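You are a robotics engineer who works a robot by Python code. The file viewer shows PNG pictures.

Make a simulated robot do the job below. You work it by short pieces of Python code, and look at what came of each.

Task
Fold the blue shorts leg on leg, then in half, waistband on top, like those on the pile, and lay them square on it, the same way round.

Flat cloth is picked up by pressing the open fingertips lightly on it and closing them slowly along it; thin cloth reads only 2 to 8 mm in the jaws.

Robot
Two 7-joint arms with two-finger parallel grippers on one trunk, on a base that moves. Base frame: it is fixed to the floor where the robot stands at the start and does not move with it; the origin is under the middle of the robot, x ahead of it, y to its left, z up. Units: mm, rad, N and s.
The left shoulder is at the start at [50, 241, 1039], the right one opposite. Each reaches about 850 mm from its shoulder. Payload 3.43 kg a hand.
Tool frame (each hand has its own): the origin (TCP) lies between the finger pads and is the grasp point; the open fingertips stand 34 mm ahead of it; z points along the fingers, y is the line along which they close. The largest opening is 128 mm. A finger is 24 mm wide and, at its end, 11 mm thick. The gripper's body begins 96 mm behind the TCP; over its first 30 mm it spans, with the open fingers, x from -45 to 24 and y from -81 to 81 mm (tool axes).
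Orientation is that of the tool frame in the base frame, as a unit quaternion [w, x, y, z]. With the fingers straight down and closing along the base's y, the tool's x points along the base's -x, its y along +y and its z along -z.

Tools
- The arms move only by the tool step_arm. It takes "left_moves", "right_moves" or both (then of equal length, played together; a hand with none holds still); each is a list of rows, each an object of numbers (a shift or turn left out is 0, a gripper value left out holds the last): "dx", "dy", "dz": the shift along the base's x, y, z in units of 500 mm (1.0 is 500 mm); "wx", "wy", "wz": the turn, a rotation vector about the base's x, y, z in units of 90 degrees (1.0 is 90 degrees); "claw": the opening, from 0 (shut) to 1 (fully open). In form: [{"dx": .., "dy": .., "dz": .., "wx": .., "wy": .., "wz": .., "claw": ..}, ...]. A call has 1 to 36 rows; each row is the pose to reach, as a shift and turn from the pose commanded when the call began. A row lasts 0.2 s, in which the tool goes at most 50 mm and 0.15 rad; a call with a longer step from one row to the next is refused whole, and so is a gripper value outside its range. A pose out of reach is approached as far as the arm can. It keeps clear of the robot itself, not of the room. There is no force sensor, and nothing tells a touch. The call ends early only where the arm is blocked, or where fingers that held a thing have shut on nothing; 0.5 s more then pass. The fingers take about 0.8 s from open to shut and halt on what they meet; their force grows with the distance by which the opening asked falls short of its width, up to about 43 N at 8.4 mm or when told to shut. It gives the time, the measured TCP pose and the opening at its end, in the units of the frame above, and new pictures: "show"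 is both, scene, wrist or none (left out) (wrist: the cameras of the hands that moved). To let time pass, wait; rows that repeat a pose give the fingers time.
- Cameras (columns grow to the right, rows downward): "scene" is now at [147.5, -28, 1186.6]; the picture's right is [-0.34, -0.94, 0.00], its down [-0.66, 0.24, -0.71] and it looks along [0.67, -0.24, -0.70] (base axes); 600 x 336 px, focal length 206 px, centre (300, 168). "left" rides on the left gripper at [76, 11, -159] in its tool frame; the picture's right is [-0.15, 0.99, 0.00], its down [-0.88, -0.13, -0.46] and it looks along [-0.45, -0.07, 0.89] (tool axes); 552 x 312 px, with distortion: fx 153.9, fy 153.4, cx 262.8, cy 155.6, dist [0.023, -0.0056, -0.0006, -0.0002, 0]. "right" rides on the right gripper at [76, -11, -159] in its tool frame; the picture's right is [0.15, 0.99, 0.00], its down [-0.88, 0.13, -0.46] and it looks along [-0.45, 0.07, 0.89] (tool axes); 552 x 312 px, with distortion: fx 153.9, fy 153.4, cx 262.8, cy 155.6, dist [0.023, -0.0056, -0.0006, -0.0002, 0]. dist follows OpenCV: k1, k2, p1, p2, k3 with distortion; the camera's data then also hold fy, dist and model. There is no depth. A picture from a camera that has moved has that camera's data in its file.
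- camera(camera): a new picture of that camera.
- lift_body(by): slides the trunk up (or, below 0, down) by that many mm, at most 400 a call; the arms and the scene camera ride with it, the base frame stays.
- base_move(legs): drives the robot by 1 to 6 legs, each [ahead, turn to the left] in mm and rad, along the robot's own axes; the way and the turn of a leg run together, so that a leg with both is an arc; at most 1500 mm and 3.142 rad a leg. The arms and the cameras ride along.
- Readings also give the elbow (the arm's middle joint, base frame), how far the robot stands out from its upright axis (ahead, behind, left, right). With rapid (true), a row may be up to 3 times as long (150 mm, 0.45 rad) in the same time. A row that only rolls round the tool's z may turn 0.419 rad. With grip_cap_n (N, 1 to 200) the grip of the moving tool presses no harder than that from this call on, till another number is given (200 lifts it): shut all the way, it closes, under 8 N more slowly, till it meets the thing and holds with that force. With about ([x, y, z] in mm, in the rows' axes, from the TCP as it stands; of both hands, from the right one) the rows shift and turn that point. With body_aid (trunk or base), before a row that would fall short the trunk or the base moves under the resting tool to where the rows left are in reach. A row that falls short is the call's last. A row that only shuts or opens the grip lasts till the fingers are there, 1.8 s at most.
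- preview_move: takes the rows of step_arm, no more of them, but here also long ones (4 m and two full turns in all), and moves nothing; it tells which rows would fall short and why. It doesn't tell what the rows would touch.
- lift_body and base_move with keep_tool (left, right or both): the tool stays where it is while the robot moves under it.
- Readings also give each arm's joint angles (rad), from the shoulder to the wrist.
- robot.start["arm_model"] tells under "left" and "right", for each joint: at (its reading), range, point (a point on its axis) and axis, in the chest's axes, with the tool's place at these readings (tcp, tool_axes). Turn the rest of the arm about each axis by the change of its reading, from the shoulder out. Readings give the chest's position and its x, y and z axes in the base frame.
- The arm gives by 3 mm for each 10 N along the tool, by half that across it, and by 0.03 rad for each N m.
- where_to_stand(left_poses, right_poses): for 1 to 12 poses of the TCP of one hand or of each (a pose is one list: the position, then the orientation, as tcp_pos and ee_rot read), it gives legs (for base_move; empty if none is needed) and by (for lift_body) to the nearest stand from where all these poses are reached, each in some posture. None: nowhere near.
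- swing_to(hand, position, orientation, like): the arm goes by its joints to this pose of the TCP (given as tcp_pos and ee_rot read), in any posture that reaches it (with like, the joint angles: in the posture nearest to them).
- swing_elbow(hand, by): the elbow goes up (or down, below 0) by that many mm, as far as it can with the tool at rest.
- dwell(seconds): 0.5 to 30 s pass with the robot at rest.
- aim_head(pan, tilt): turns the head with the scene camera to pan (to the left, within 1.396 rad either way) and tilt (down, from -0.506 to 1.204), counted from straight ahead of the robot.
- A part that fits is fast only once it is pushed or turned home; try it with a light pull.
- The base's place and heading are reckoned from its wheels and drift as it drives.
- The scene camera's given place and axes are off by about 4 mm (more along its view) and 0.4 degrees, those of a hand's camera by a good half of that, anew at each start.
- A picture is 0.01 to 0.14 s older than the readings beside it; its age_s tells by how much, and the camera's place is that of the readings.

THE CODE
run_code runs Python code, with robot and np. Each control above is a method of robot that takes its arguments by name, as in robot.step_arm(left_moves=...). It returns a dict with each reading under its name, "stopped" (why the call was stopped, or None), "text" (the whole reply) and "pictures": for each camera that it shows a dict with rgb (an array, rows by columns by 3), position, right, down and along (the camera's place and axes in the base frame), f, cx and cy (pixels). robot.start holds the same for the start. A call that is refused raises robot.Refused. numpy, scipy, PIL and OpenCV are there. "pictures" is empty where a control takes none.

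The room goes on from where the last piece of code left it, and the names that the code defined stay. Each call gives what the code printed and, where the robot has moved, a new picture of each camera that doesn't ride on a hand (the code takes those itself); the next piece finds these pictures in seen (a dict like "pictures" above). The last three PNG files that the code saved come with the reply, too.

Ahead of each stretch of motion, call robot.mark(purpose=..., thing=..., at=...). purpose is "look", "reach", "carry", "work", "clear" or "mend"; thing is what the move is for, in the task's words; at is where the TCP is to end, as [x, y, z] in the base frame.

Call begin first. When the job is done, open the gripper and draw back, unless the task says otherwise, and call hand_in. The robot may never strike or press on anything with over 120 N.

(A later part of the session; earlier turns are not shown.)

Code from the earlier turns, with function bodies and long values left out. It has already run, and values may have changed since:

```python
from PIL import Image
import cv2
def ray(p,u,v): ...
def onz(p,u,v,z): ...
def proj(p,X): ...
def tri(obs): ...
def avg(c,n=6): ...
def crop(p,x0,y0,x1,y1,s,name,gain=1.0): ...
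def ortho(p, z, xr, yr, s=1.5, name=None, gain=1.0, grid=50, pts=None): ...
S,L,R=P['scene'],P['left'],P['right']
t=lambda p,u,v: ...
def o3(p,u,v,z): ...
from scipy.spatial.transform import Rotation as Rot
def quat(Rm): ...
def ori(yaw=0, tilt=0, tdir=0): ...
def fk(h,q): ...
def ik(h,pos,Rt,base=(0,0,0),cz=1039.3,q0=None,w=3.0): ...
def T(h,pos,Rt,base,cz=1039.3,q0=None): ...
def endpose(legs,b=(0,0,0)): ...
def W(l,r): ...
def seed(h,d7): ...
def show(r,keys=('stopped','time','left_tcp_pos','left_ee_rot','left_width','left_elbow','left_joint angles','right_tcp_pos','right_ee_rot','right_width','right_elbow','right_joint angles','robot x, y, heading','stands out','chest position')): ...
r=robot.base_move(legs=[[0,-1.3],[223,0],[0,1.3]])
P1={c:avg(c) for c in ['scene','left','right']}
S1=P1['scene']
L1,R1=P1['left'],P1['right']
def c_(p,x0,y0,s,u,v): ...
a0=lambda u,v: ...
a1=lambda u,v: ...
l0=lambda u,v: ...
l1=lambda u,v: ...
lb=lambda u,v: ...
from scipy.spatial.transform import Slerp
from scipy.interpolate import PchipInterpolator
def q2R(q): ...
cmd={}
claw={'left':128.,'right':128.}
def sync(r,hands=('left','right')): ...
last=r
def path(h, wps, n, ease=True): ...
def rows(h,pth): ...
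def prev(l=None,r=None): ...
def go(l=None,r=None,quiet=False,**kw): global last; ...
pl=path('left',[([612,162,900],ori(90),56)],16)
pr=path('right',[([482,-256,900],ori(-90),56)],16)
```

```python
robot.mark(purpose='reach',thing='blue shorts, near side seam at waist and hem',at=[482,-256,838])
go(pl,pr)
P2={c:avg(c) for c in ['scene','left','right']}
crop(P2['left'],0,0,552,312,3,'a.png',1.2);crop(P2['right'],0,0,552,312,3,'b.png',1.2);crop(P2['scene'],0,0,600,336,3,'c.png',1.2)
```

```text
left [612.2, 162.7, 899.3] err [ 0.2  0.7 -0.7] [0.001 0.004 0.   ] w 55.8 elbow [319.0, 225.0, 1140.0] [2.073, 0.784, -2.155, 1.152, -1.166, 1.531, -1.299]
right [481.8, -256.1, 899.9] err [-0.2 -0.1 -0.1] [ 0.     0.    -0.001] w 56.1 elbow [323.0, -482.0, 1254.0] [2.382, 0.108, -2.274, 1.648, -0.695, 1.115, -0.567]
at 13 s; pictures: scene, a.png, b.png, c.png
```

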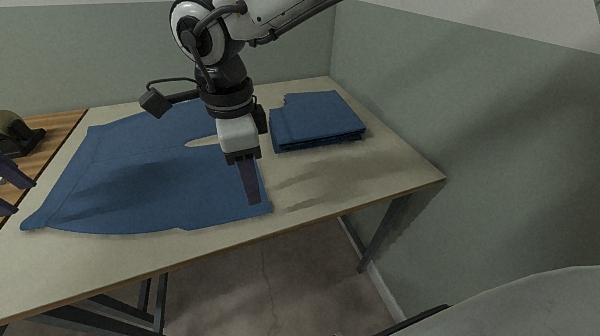

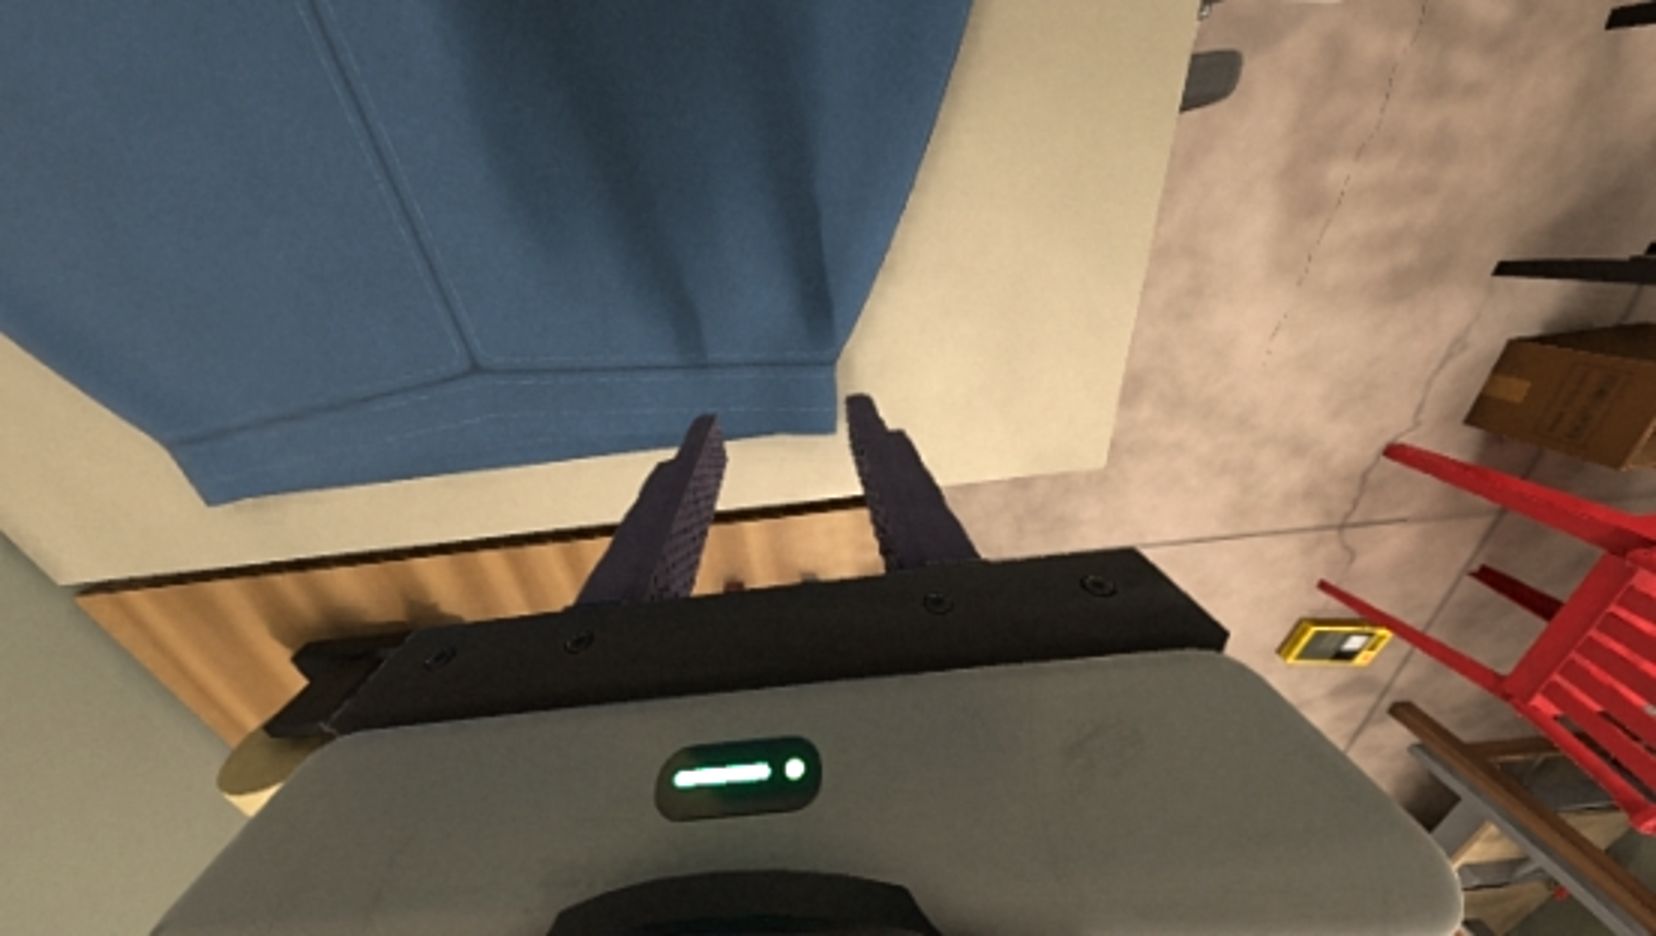

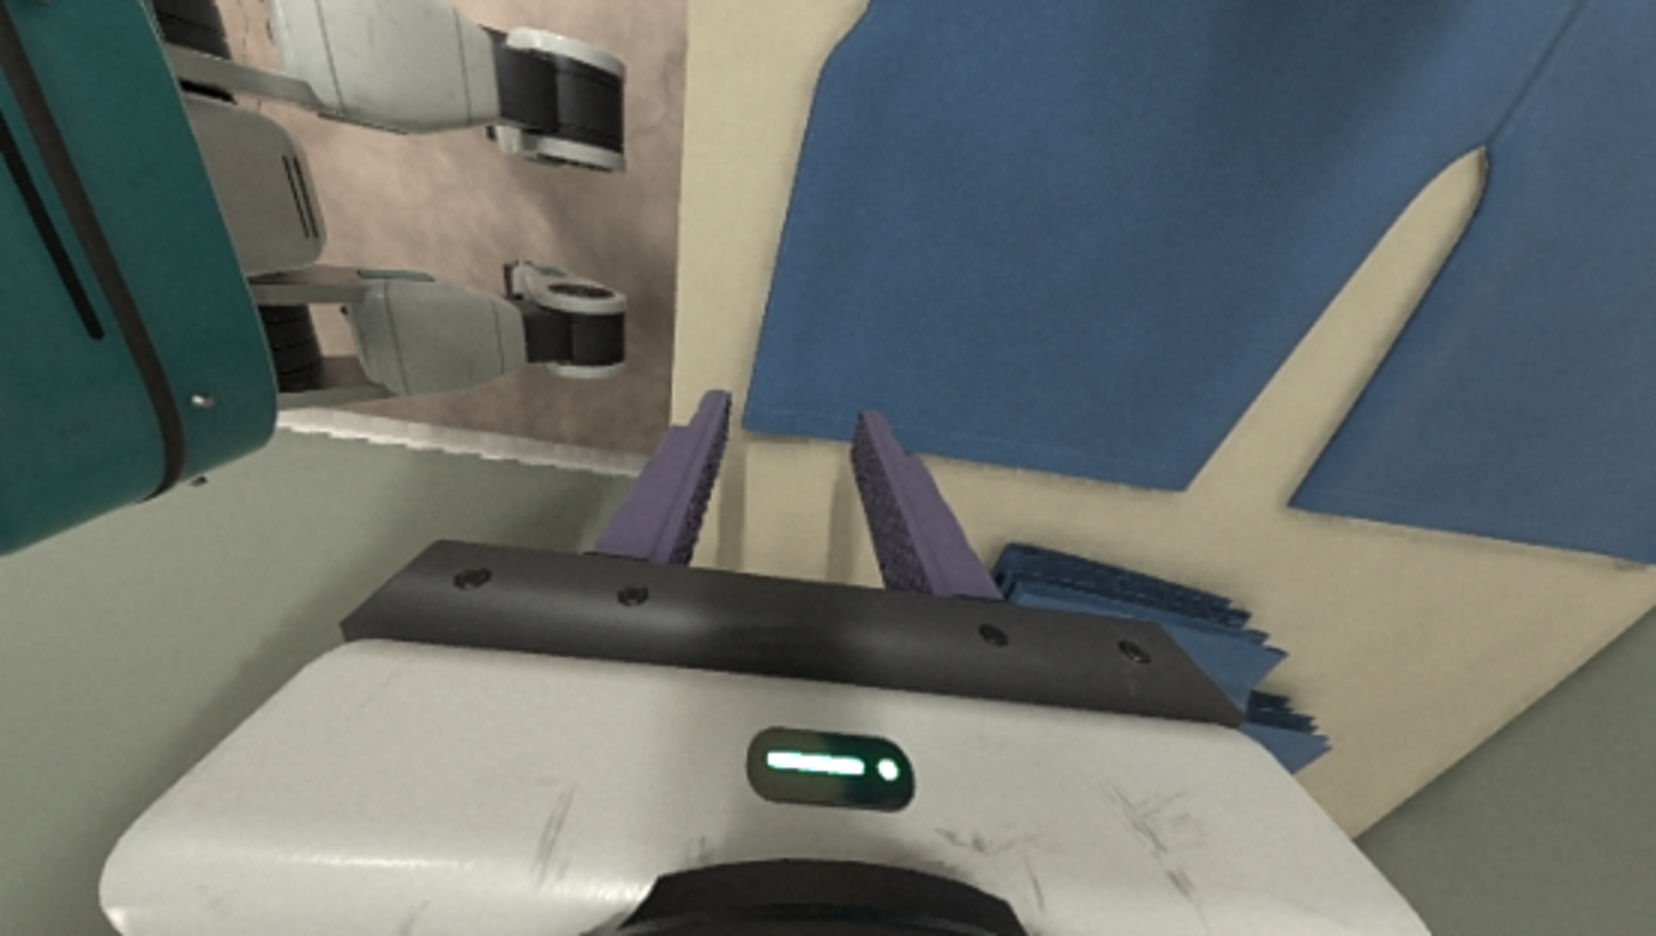

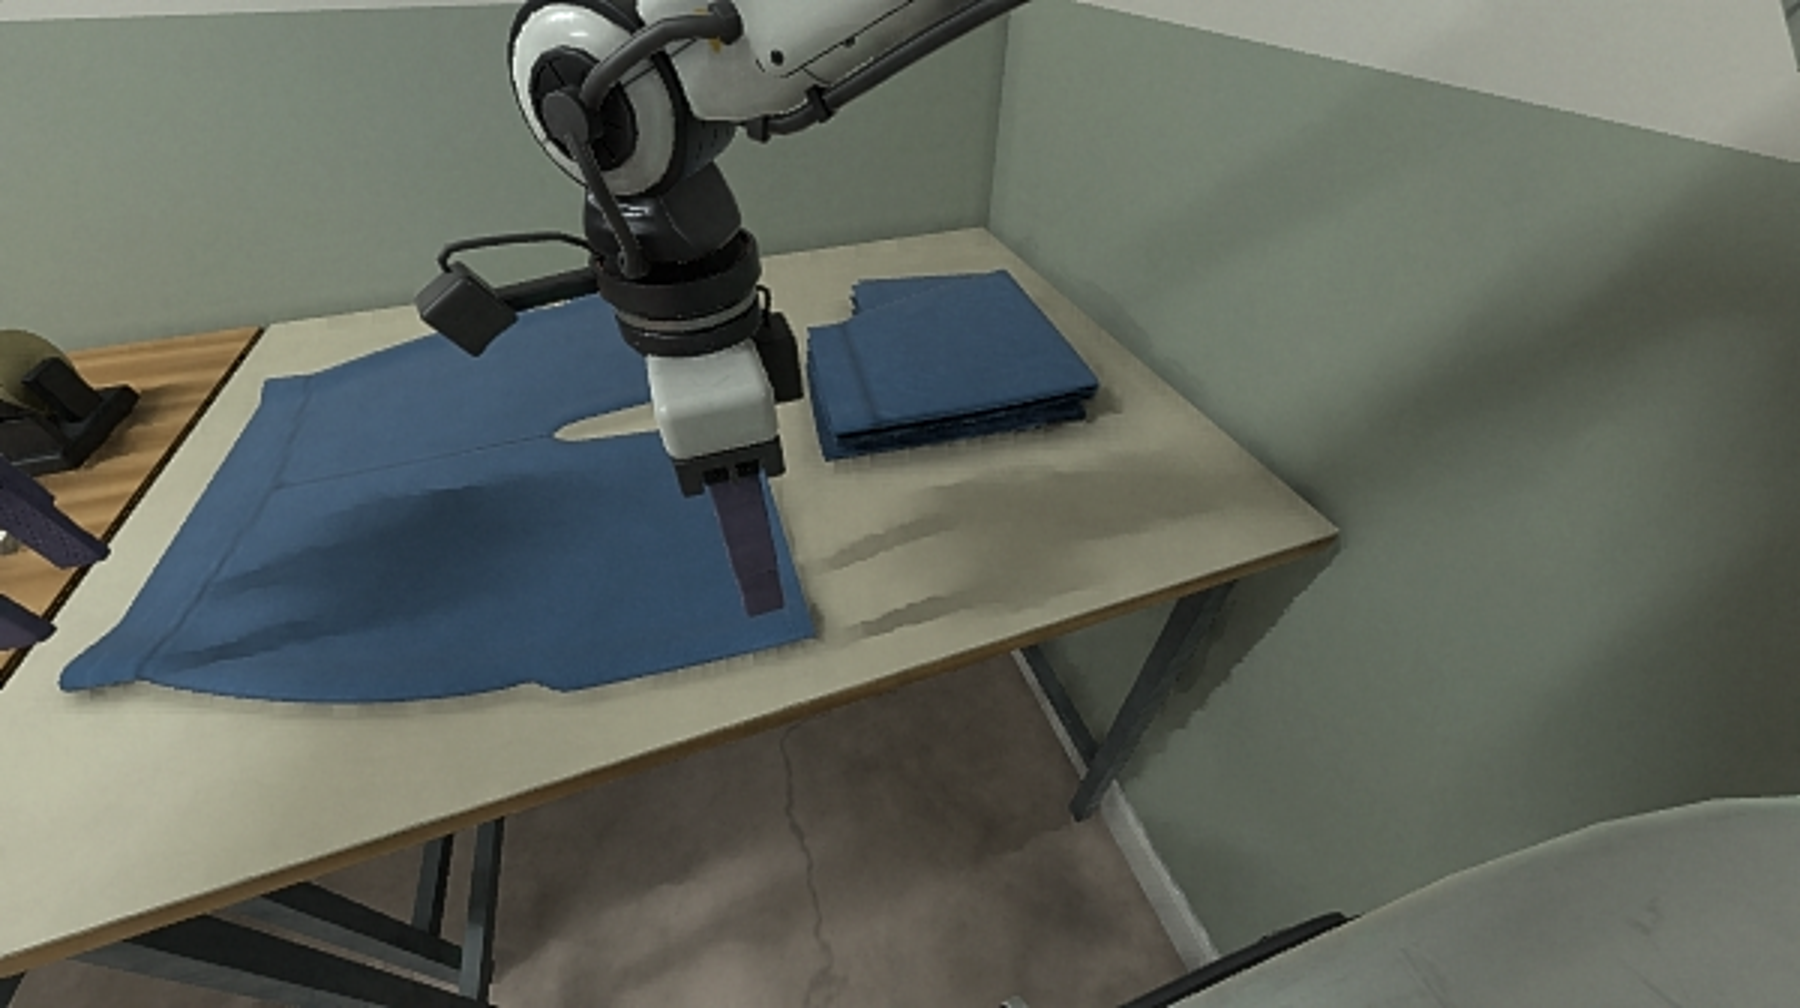

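```python
L2,R2,S2=P2['left'],P2['right'],P2['scene']
print('table nearL',tri([t(R1,1350,427),t(L2,1106,466)]),tri([t(L,924,311),t(L2,1106,466),t(R1,1350,427),t(R,1129,454)]))
print('table farL',tri([t(S1,272,325),t(L2,60,585)]))
print('hem near outer',tri([t(R2,743,428),t(R1,884,403),lb(595,154),t(S1,816,637)]))
print('hem near inner',tri([t(R2,1184,491),lb(674,388),t(S1,750,419)]))
print('hem far inner',tri([t(R2,1288,505),t(S1,738,382)]))
print('crotch',tri([t(R2,1486,146),lb(834,394),t(S1,551,436)]))
print('waist near',tri([t(L2,836,434),lb(1117,210),t(S1,64,690),t(R1,1232,547)]))
print('waist near seam',tri([t(L2,836,362),lb(1070,208),t(S1,140,680)]))
print('waist far',tri([t(L2,210,506),t(S1,265,380)]))
print('seam T',tri([t(L2,475,369),t(S1,277,487)]))
print('screw',tri([t(R1,899,40),t(R2,203,401)]),'knee',tri([t(R1,835,203),t(R2,626,340)]))
print('pile waist far',tri([t(R2,1287,655),a1(108,352)]),'hem far',tri([t(R2,1331,744),a1(290,183)]),'bottom near-left',tri([t(R2,1008,543),a1(185,887),t(R1,805,533)]))
ortho(L2,805,(520,1050),(-50,260),2.5,'a.png',1.3,grid=25)
ortho(R2,805,(380,900),(-420,-50),2.5,'b.png',1.3,grid=25)
crop(R2,320,165,460,270,10,'c.png',1.7)
```

```text
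table nearL (array([421.4, 249.1, 795.8]), [1.2, 1.2]) (array([426.1, 240.6, 802.9]), [6.7, 3.1, 6.8, 1.1])
table farL (array([1135.1,  231.5,  804.4]), [1.0, 1.0])
hem near outer (array([ 458. , -284. ,  807.1]), [1.1, 1.2, 3.7, 4.2])
hem near inner (array([ 734.1, -288.1,  807.1]), [0.8, 3.0, 3.1])
hem far inner (array([ 801.2, -286.9,  808.1]), [1.0, 1.0])
crotch (array([ 771.1, -101.9,  809.8]), [1.2, 3.4, 4.0])
waist near (array([589.5, 192.9, 812.1]), [0.9, 4.5, 2.5, 2.5])
waist near seam (array([584.7, 152.2, 807.3]), [1.2, 4.0, 3.9])
waist far (array([961.6, 181.6, 820.5]), [0.1, 0.1])
seam T (array([778.8, 128.5, 809.2]), [1.3, 1.3])
screw (array([ 146.6, -329.7,  789.6]), [11.1, 11.1]) knee (array([ 257.9, -343.7,  397.3]), [6.7, 6.7])
pile waist far (array([ 815.5, -371.9,  849.1]), [0.9, 0.9]) hem far (array([ 902.8, -451.2,  847.2]), [2.2, 2.2]) bottom near-left (array([ 644.6, -343.4,  802.7]), [1.3, 2.5, 1.3])
at 13 s; pictures: a.png, b.png, c.png
```

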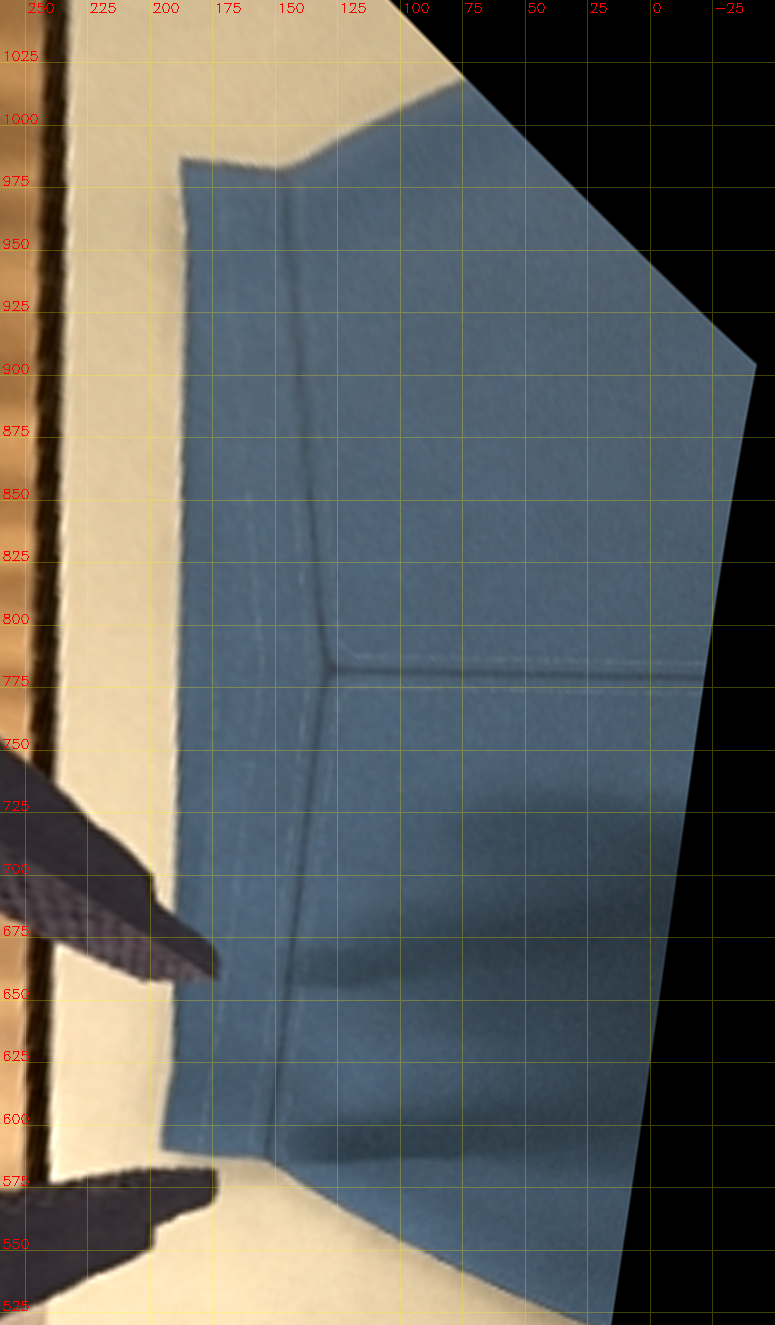

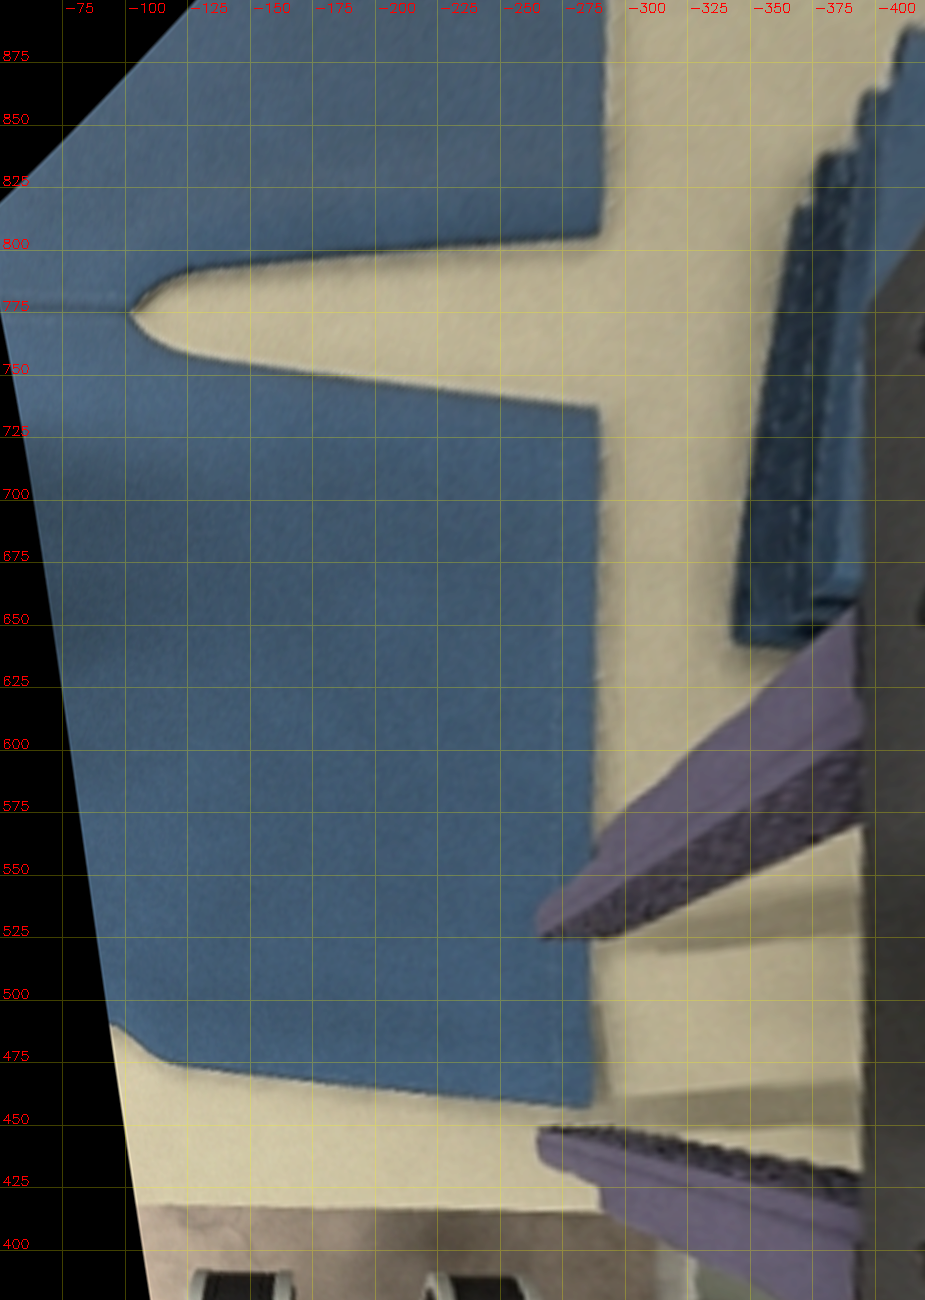

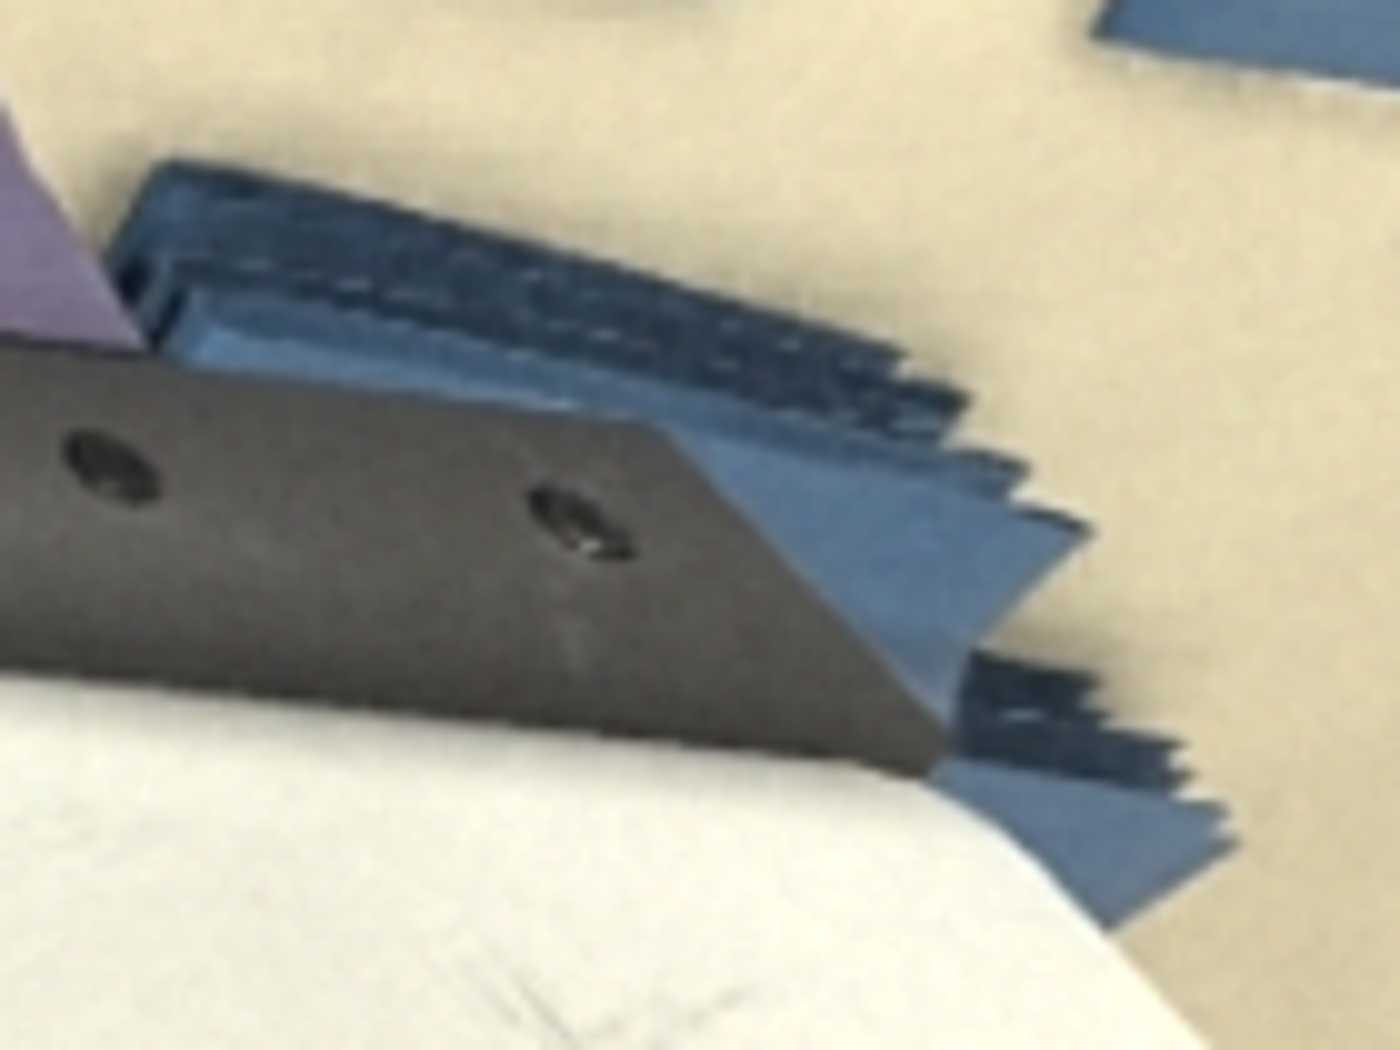

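```python
go(path('left',[([619,166,856],None,46),([619,166,839],None,46)],8),path('right',[([491,-260,856],None,46),([491,-260,839],None,46)],8))
def hands(n=3,box=(170,60,370,210),s=5,name='a.png',g=1.4):
    Ls,Rs=avg('left',n),avg('right',n)
    ims=[cv2.resize(np.clip(p['rgb'][box[1]:box[3],box[0]:box[2]]*g,0,255).astype(np.uint8),None,fx=s,fy=s,interpolation=cv2.INTER_CUBIC) for p in (Ls,Rs)]
    Image.fromarray(np.hstack(ims)).save(name); return Ls,Rs
L3,R3=hands()
S3=avg('scene',3); crop(S3,0,140,320,260,5,'b.png',1.4)
```

```text
left [619.1, 166.1, 839.0] err [0.1 0.1 0. ] [0. 0. 0.] w 46.5 elbow [328.0, 227.0, 1116.0] [1.958, 0.791, -2.162, 1.157, -1.196, 1.408, -1.302]
right [491.2, -259.6, 839.2] err [0.2 0.4 0.2] [-0.     0.003 -0.   ] w 45.9 elbow [354.0, -486.0, 1217.0] [2.222, 0.119, -2.274, 1.66, -0.862, 1.035, -0.489]
at 15 s; pictures: scene, a.png, b.png
```

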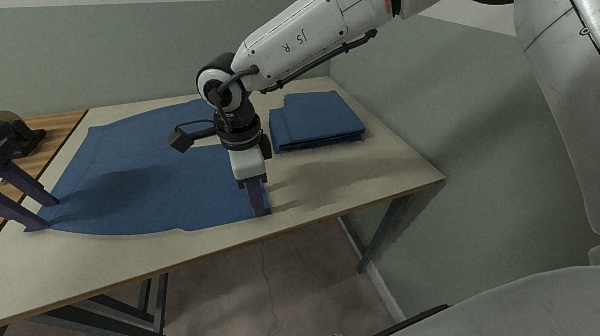

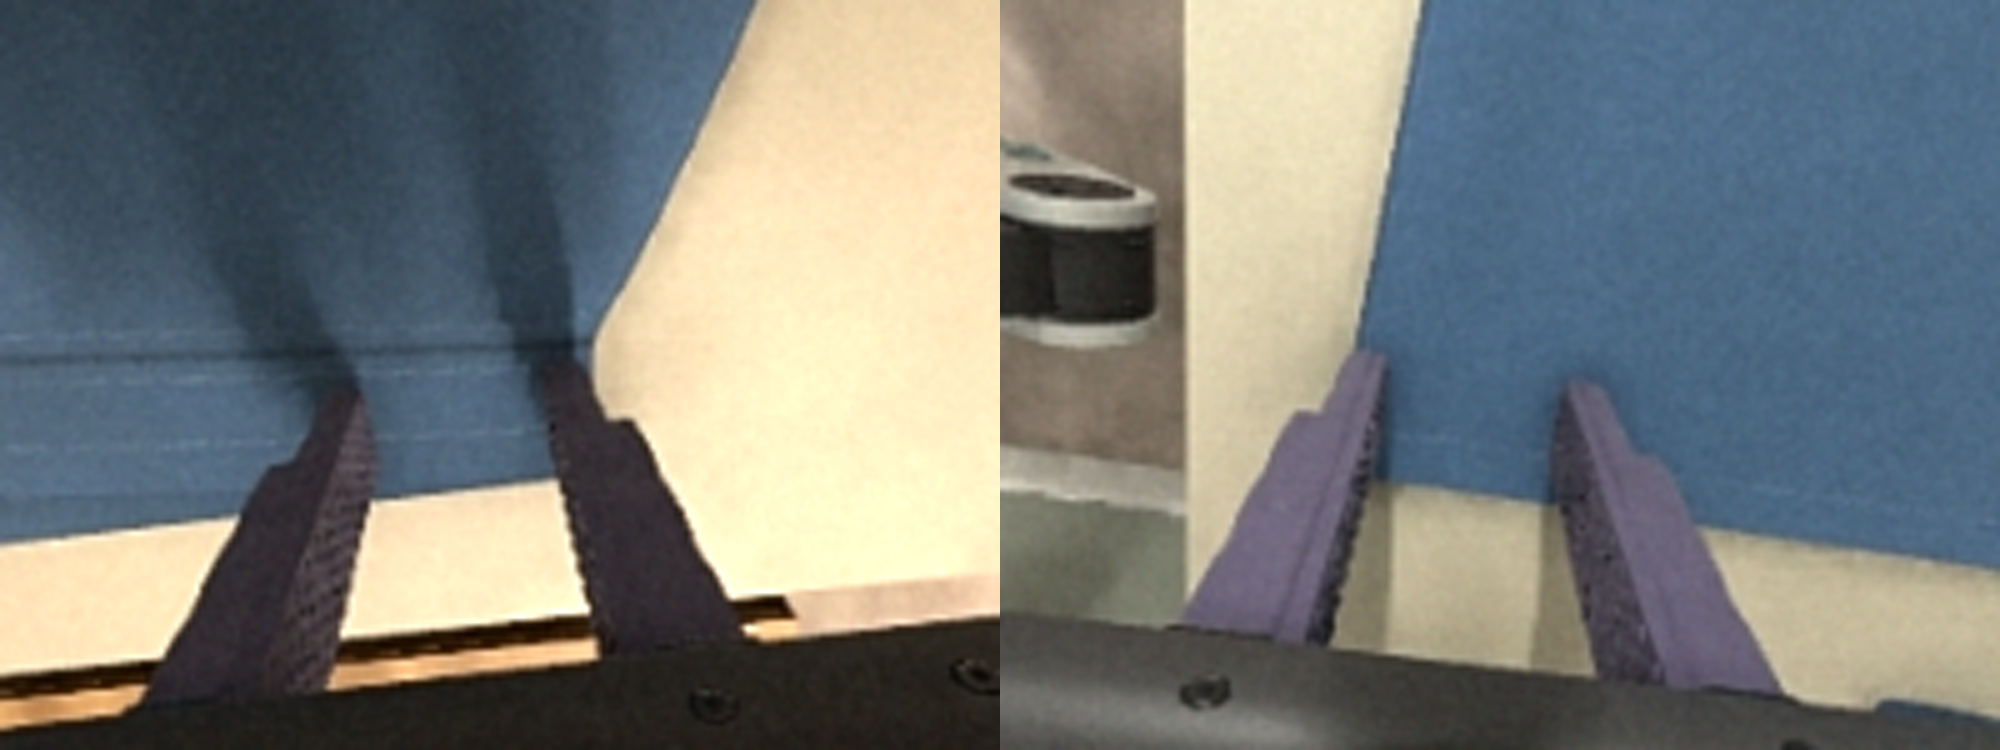

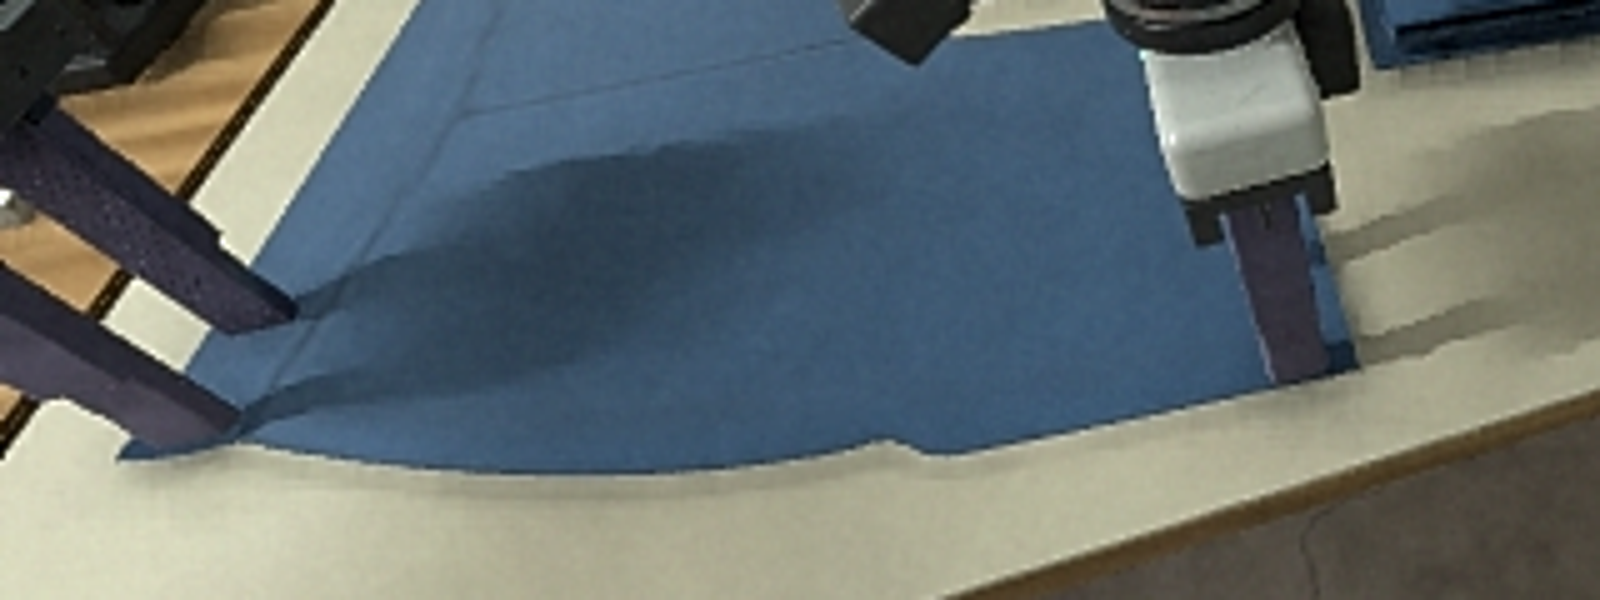

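```python
go(path('left',[([619,166,835],None,None)],2),path('right',[([491,-260,835],None,None)],2))
L3,R3=hands()
```

```text
left [619.0, 166.0, 837.7] err [0.  0.  2.7] [-0.    -0.003  0.   ] w 46.5 elbow [328.0, 227.0, 1116.0] [1.955, 0.792, -2.162, 1.157, -1.197, 1.403, -1.302]
right [491.2, -259.6, 836.4] err [0.2 0.4 1.4] [ 0.    -0.003 -0.   ] w 45.9 elbow [355.0, -485.0, 1216.0] [2.217, 0.117, -2.278, 1.662, -0.869, 1.026, -0.485]
at 15 s; pictures: scene, a.png
```

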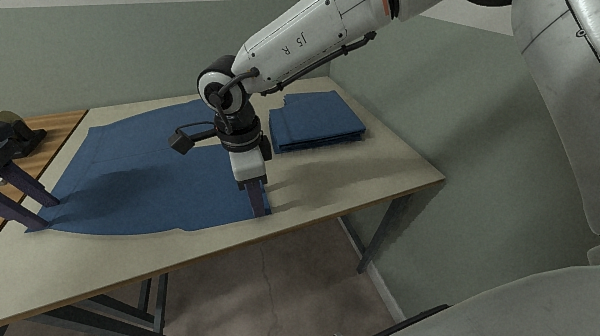

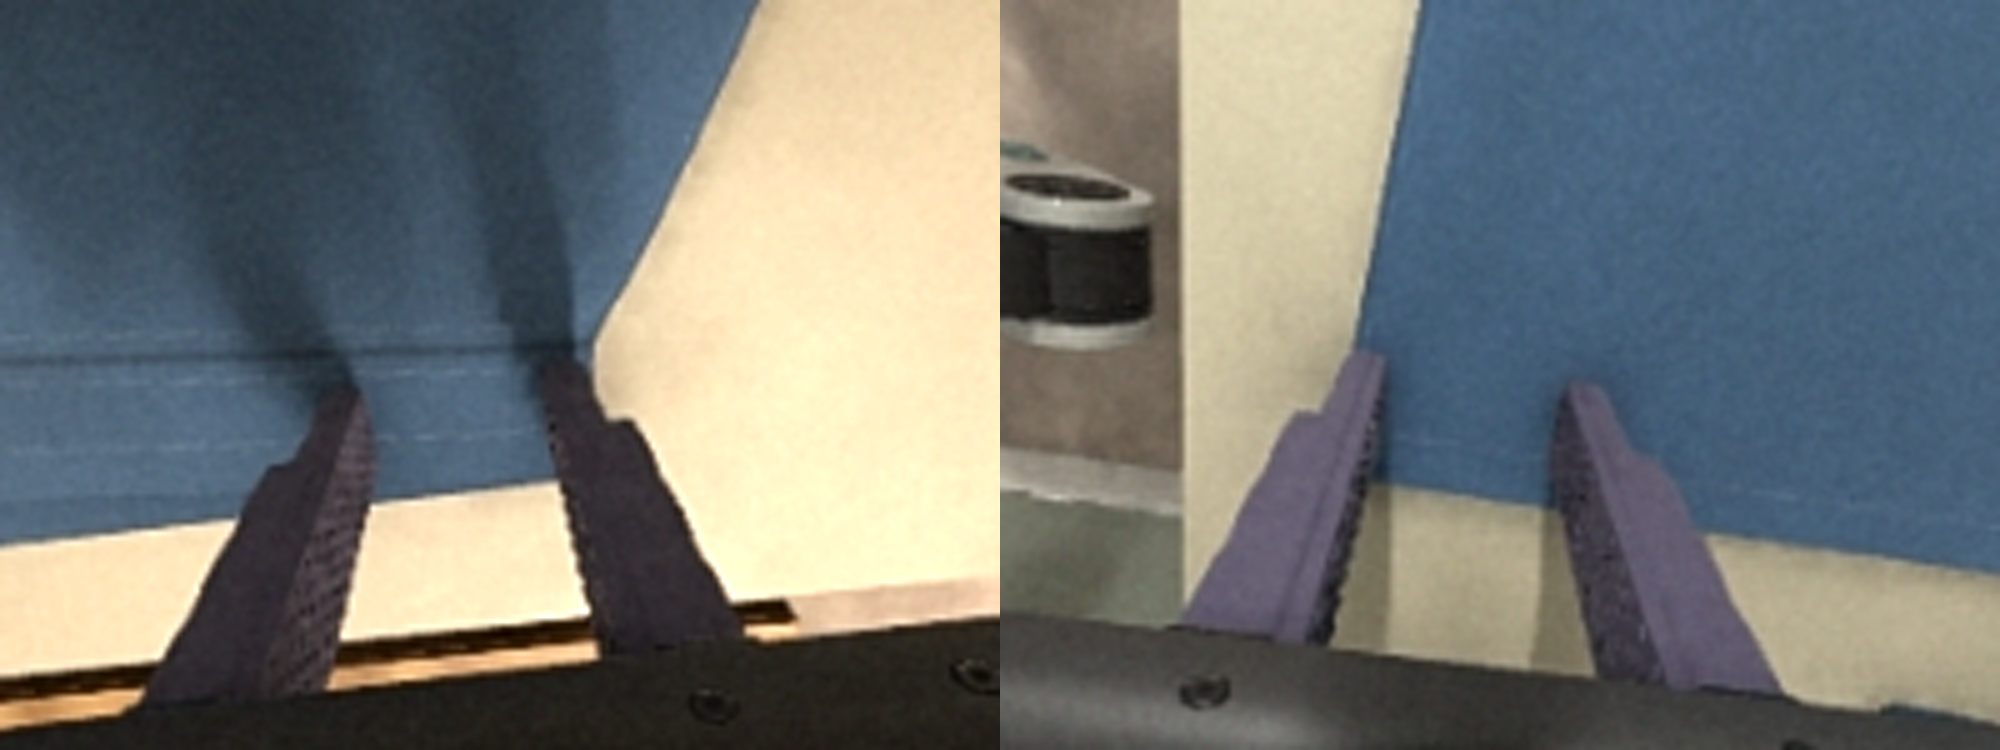

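```python
def shut(h,seq): return [(cmd[h][0],cmd[h][1],c) for c in seq]
seq=[40,34,28,22,16,10,4,0]
go(shut('left',seq),shut('right',seq))
L4,R4=hands()
S4=avg('scene',3); crop(S4,0,100,320,260,5,'b.png',1.4)
```

```text
left [619.2, 165.1, 838.2] err [ 0.2 -0.9  3.2] [-0.    -0.003 -0.003] w 8.4 elbow [328.0, 228.0, 1116.0] [1.955, 0.792, -2.159, 1.161, -1.199, 1.403, -1.302]
right [491.0, -259.7, 836.6] err [0.  0.3 1.6] [0.003 0.    0.003] w 2.5 elbow [355.0, -487.0, 1216.0] [2.215, 0.12, -2.274, 1.662, -0.869, 1.028, -0.489]
at 24 s; pictures: scene, a.png, b.png
```

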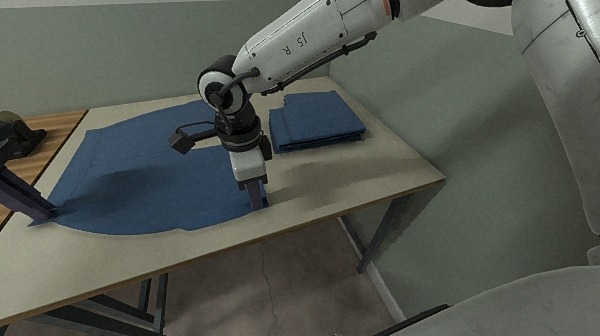

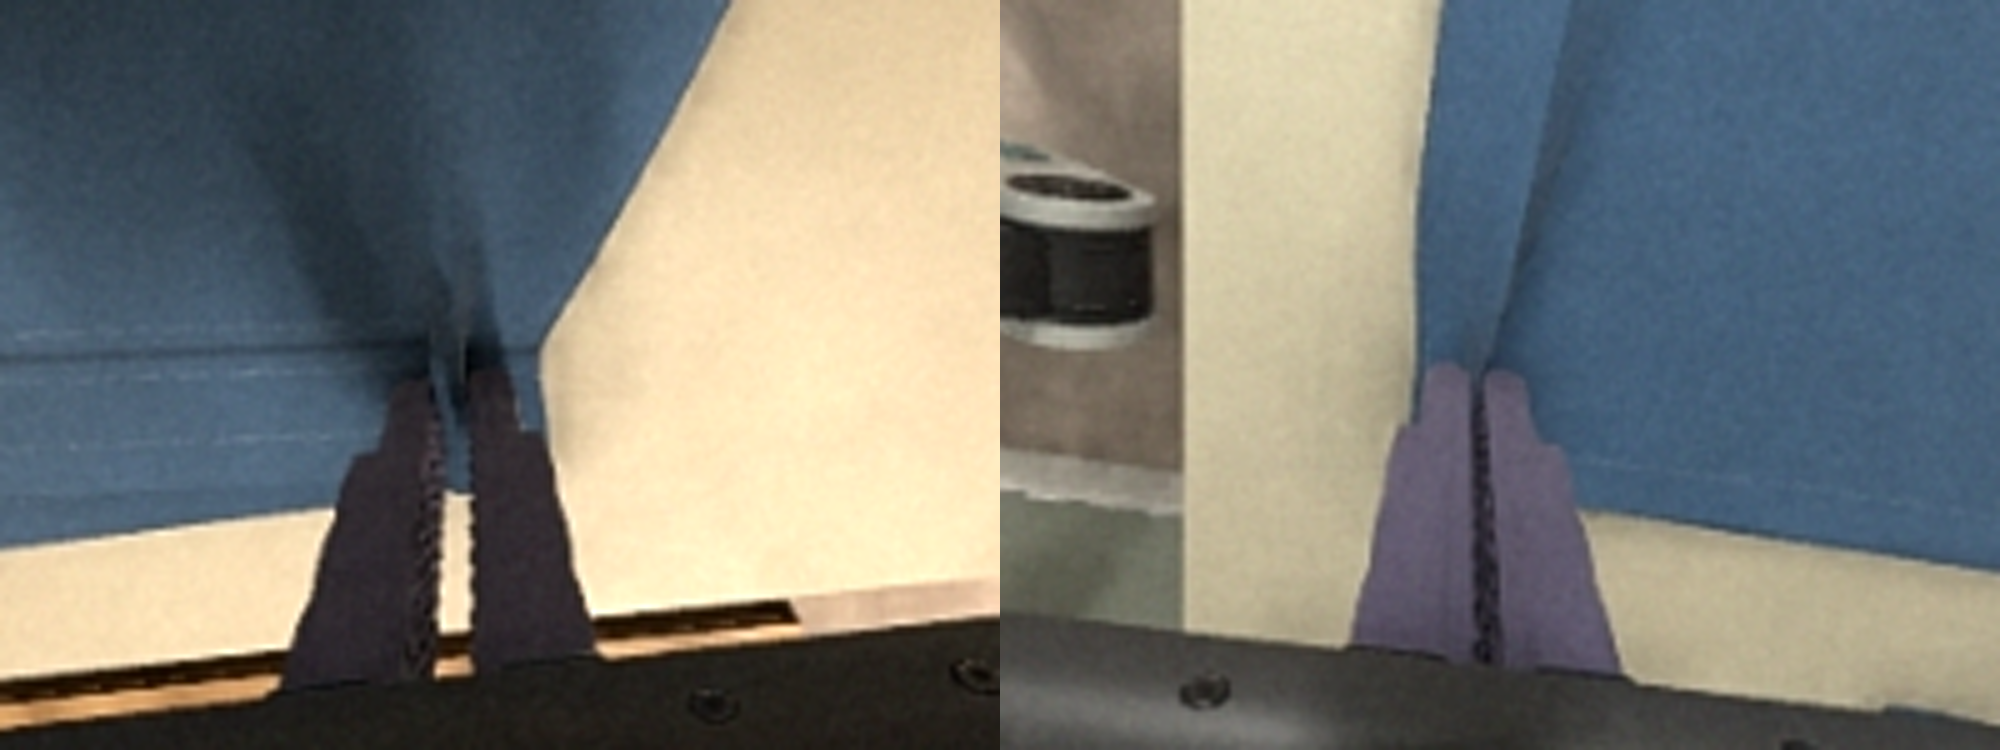

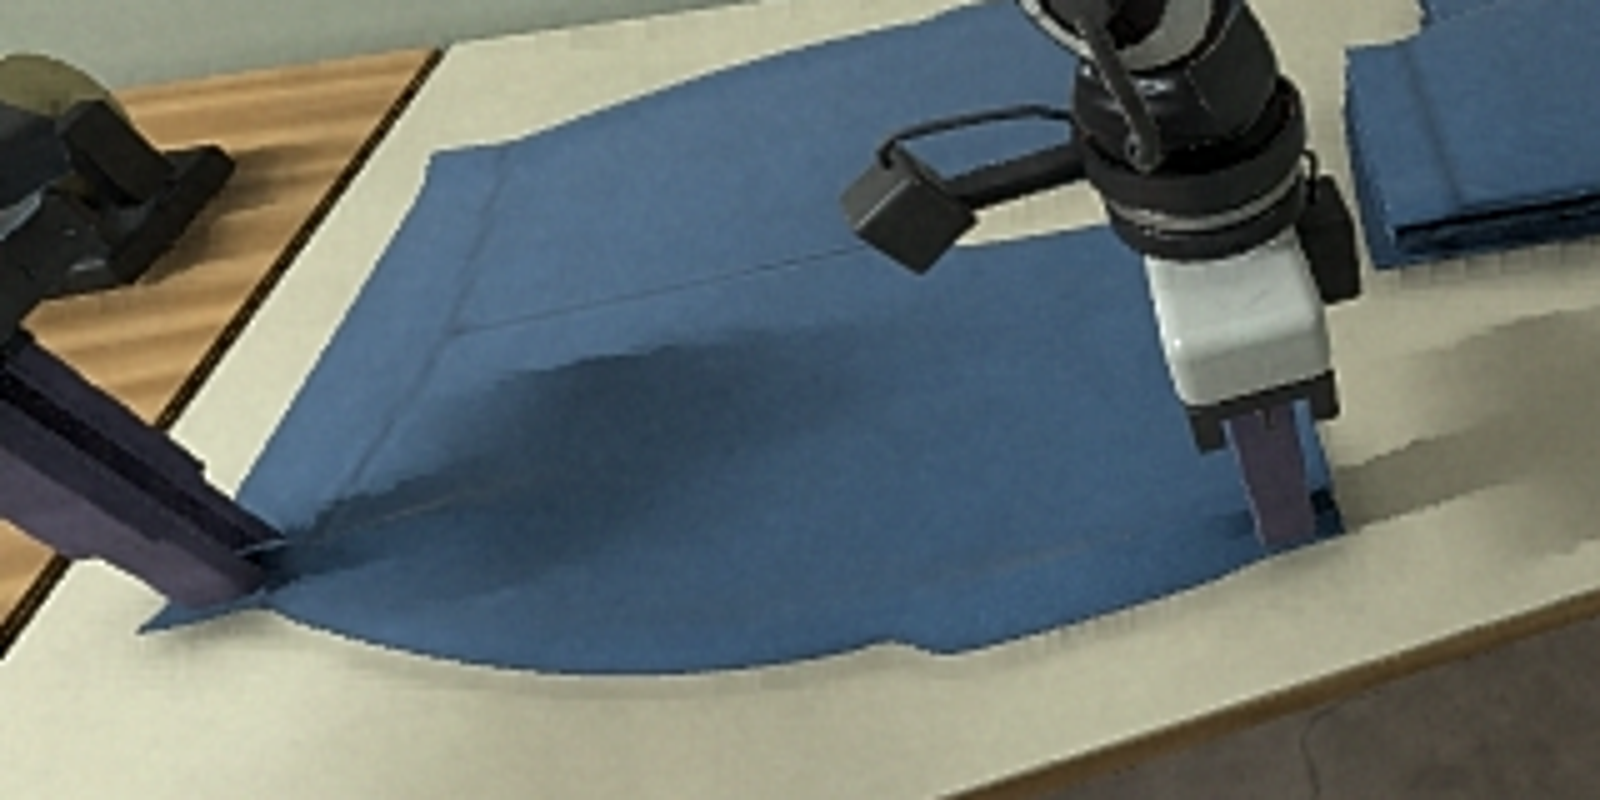

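```python
pl=path('left',[([600,166,872],None,0),([530,164,890],None,0),([458,162,895],None,0)],15)
pr=path('right',[([478,-260,890],None,0),([414,-262,925],None,0),([345,-264,935],None,0)],15)
prev(pl,pr)
robot.mark(purpose='work',thing='blue shorts: lift the near leg and fold it onto the far leg',at=[845,-262,850])
go(pl,pr)
P5={c:avg(c,3) for c in ['scene','left','right']}
crop(P5['left'],0,0,552,312,3,'a.png',1.2);crop(P5['right'],0,0,552,312,3,'b.png',1.2);crop(P5['scene'],0,0,600,336,3,'c.png',1.2)
```

```text
every row is in reach
left [458.3, 162.1, 894.9] err [ 0.3  0.1 -0.1] [ 0.001 -0.001 -0.003] w 8.4 elbow [199.0, 312.0, 1102.0] [2.295, 1.276, -2.119, 1.899, -1.34, 1.651, -0.983]
right [344.7, -264.0, 934.7] err [-0.3  0.  -0.3] [0.004 0.001 0.003] w 2.5 elbow [263.0, -526.0, 1296.0] [2.604, 0.26, -2.077, 2.094, -0.674, 1.086, -0.262]
at 28 s; pictures: scene, a.png, b.png, c.png
```

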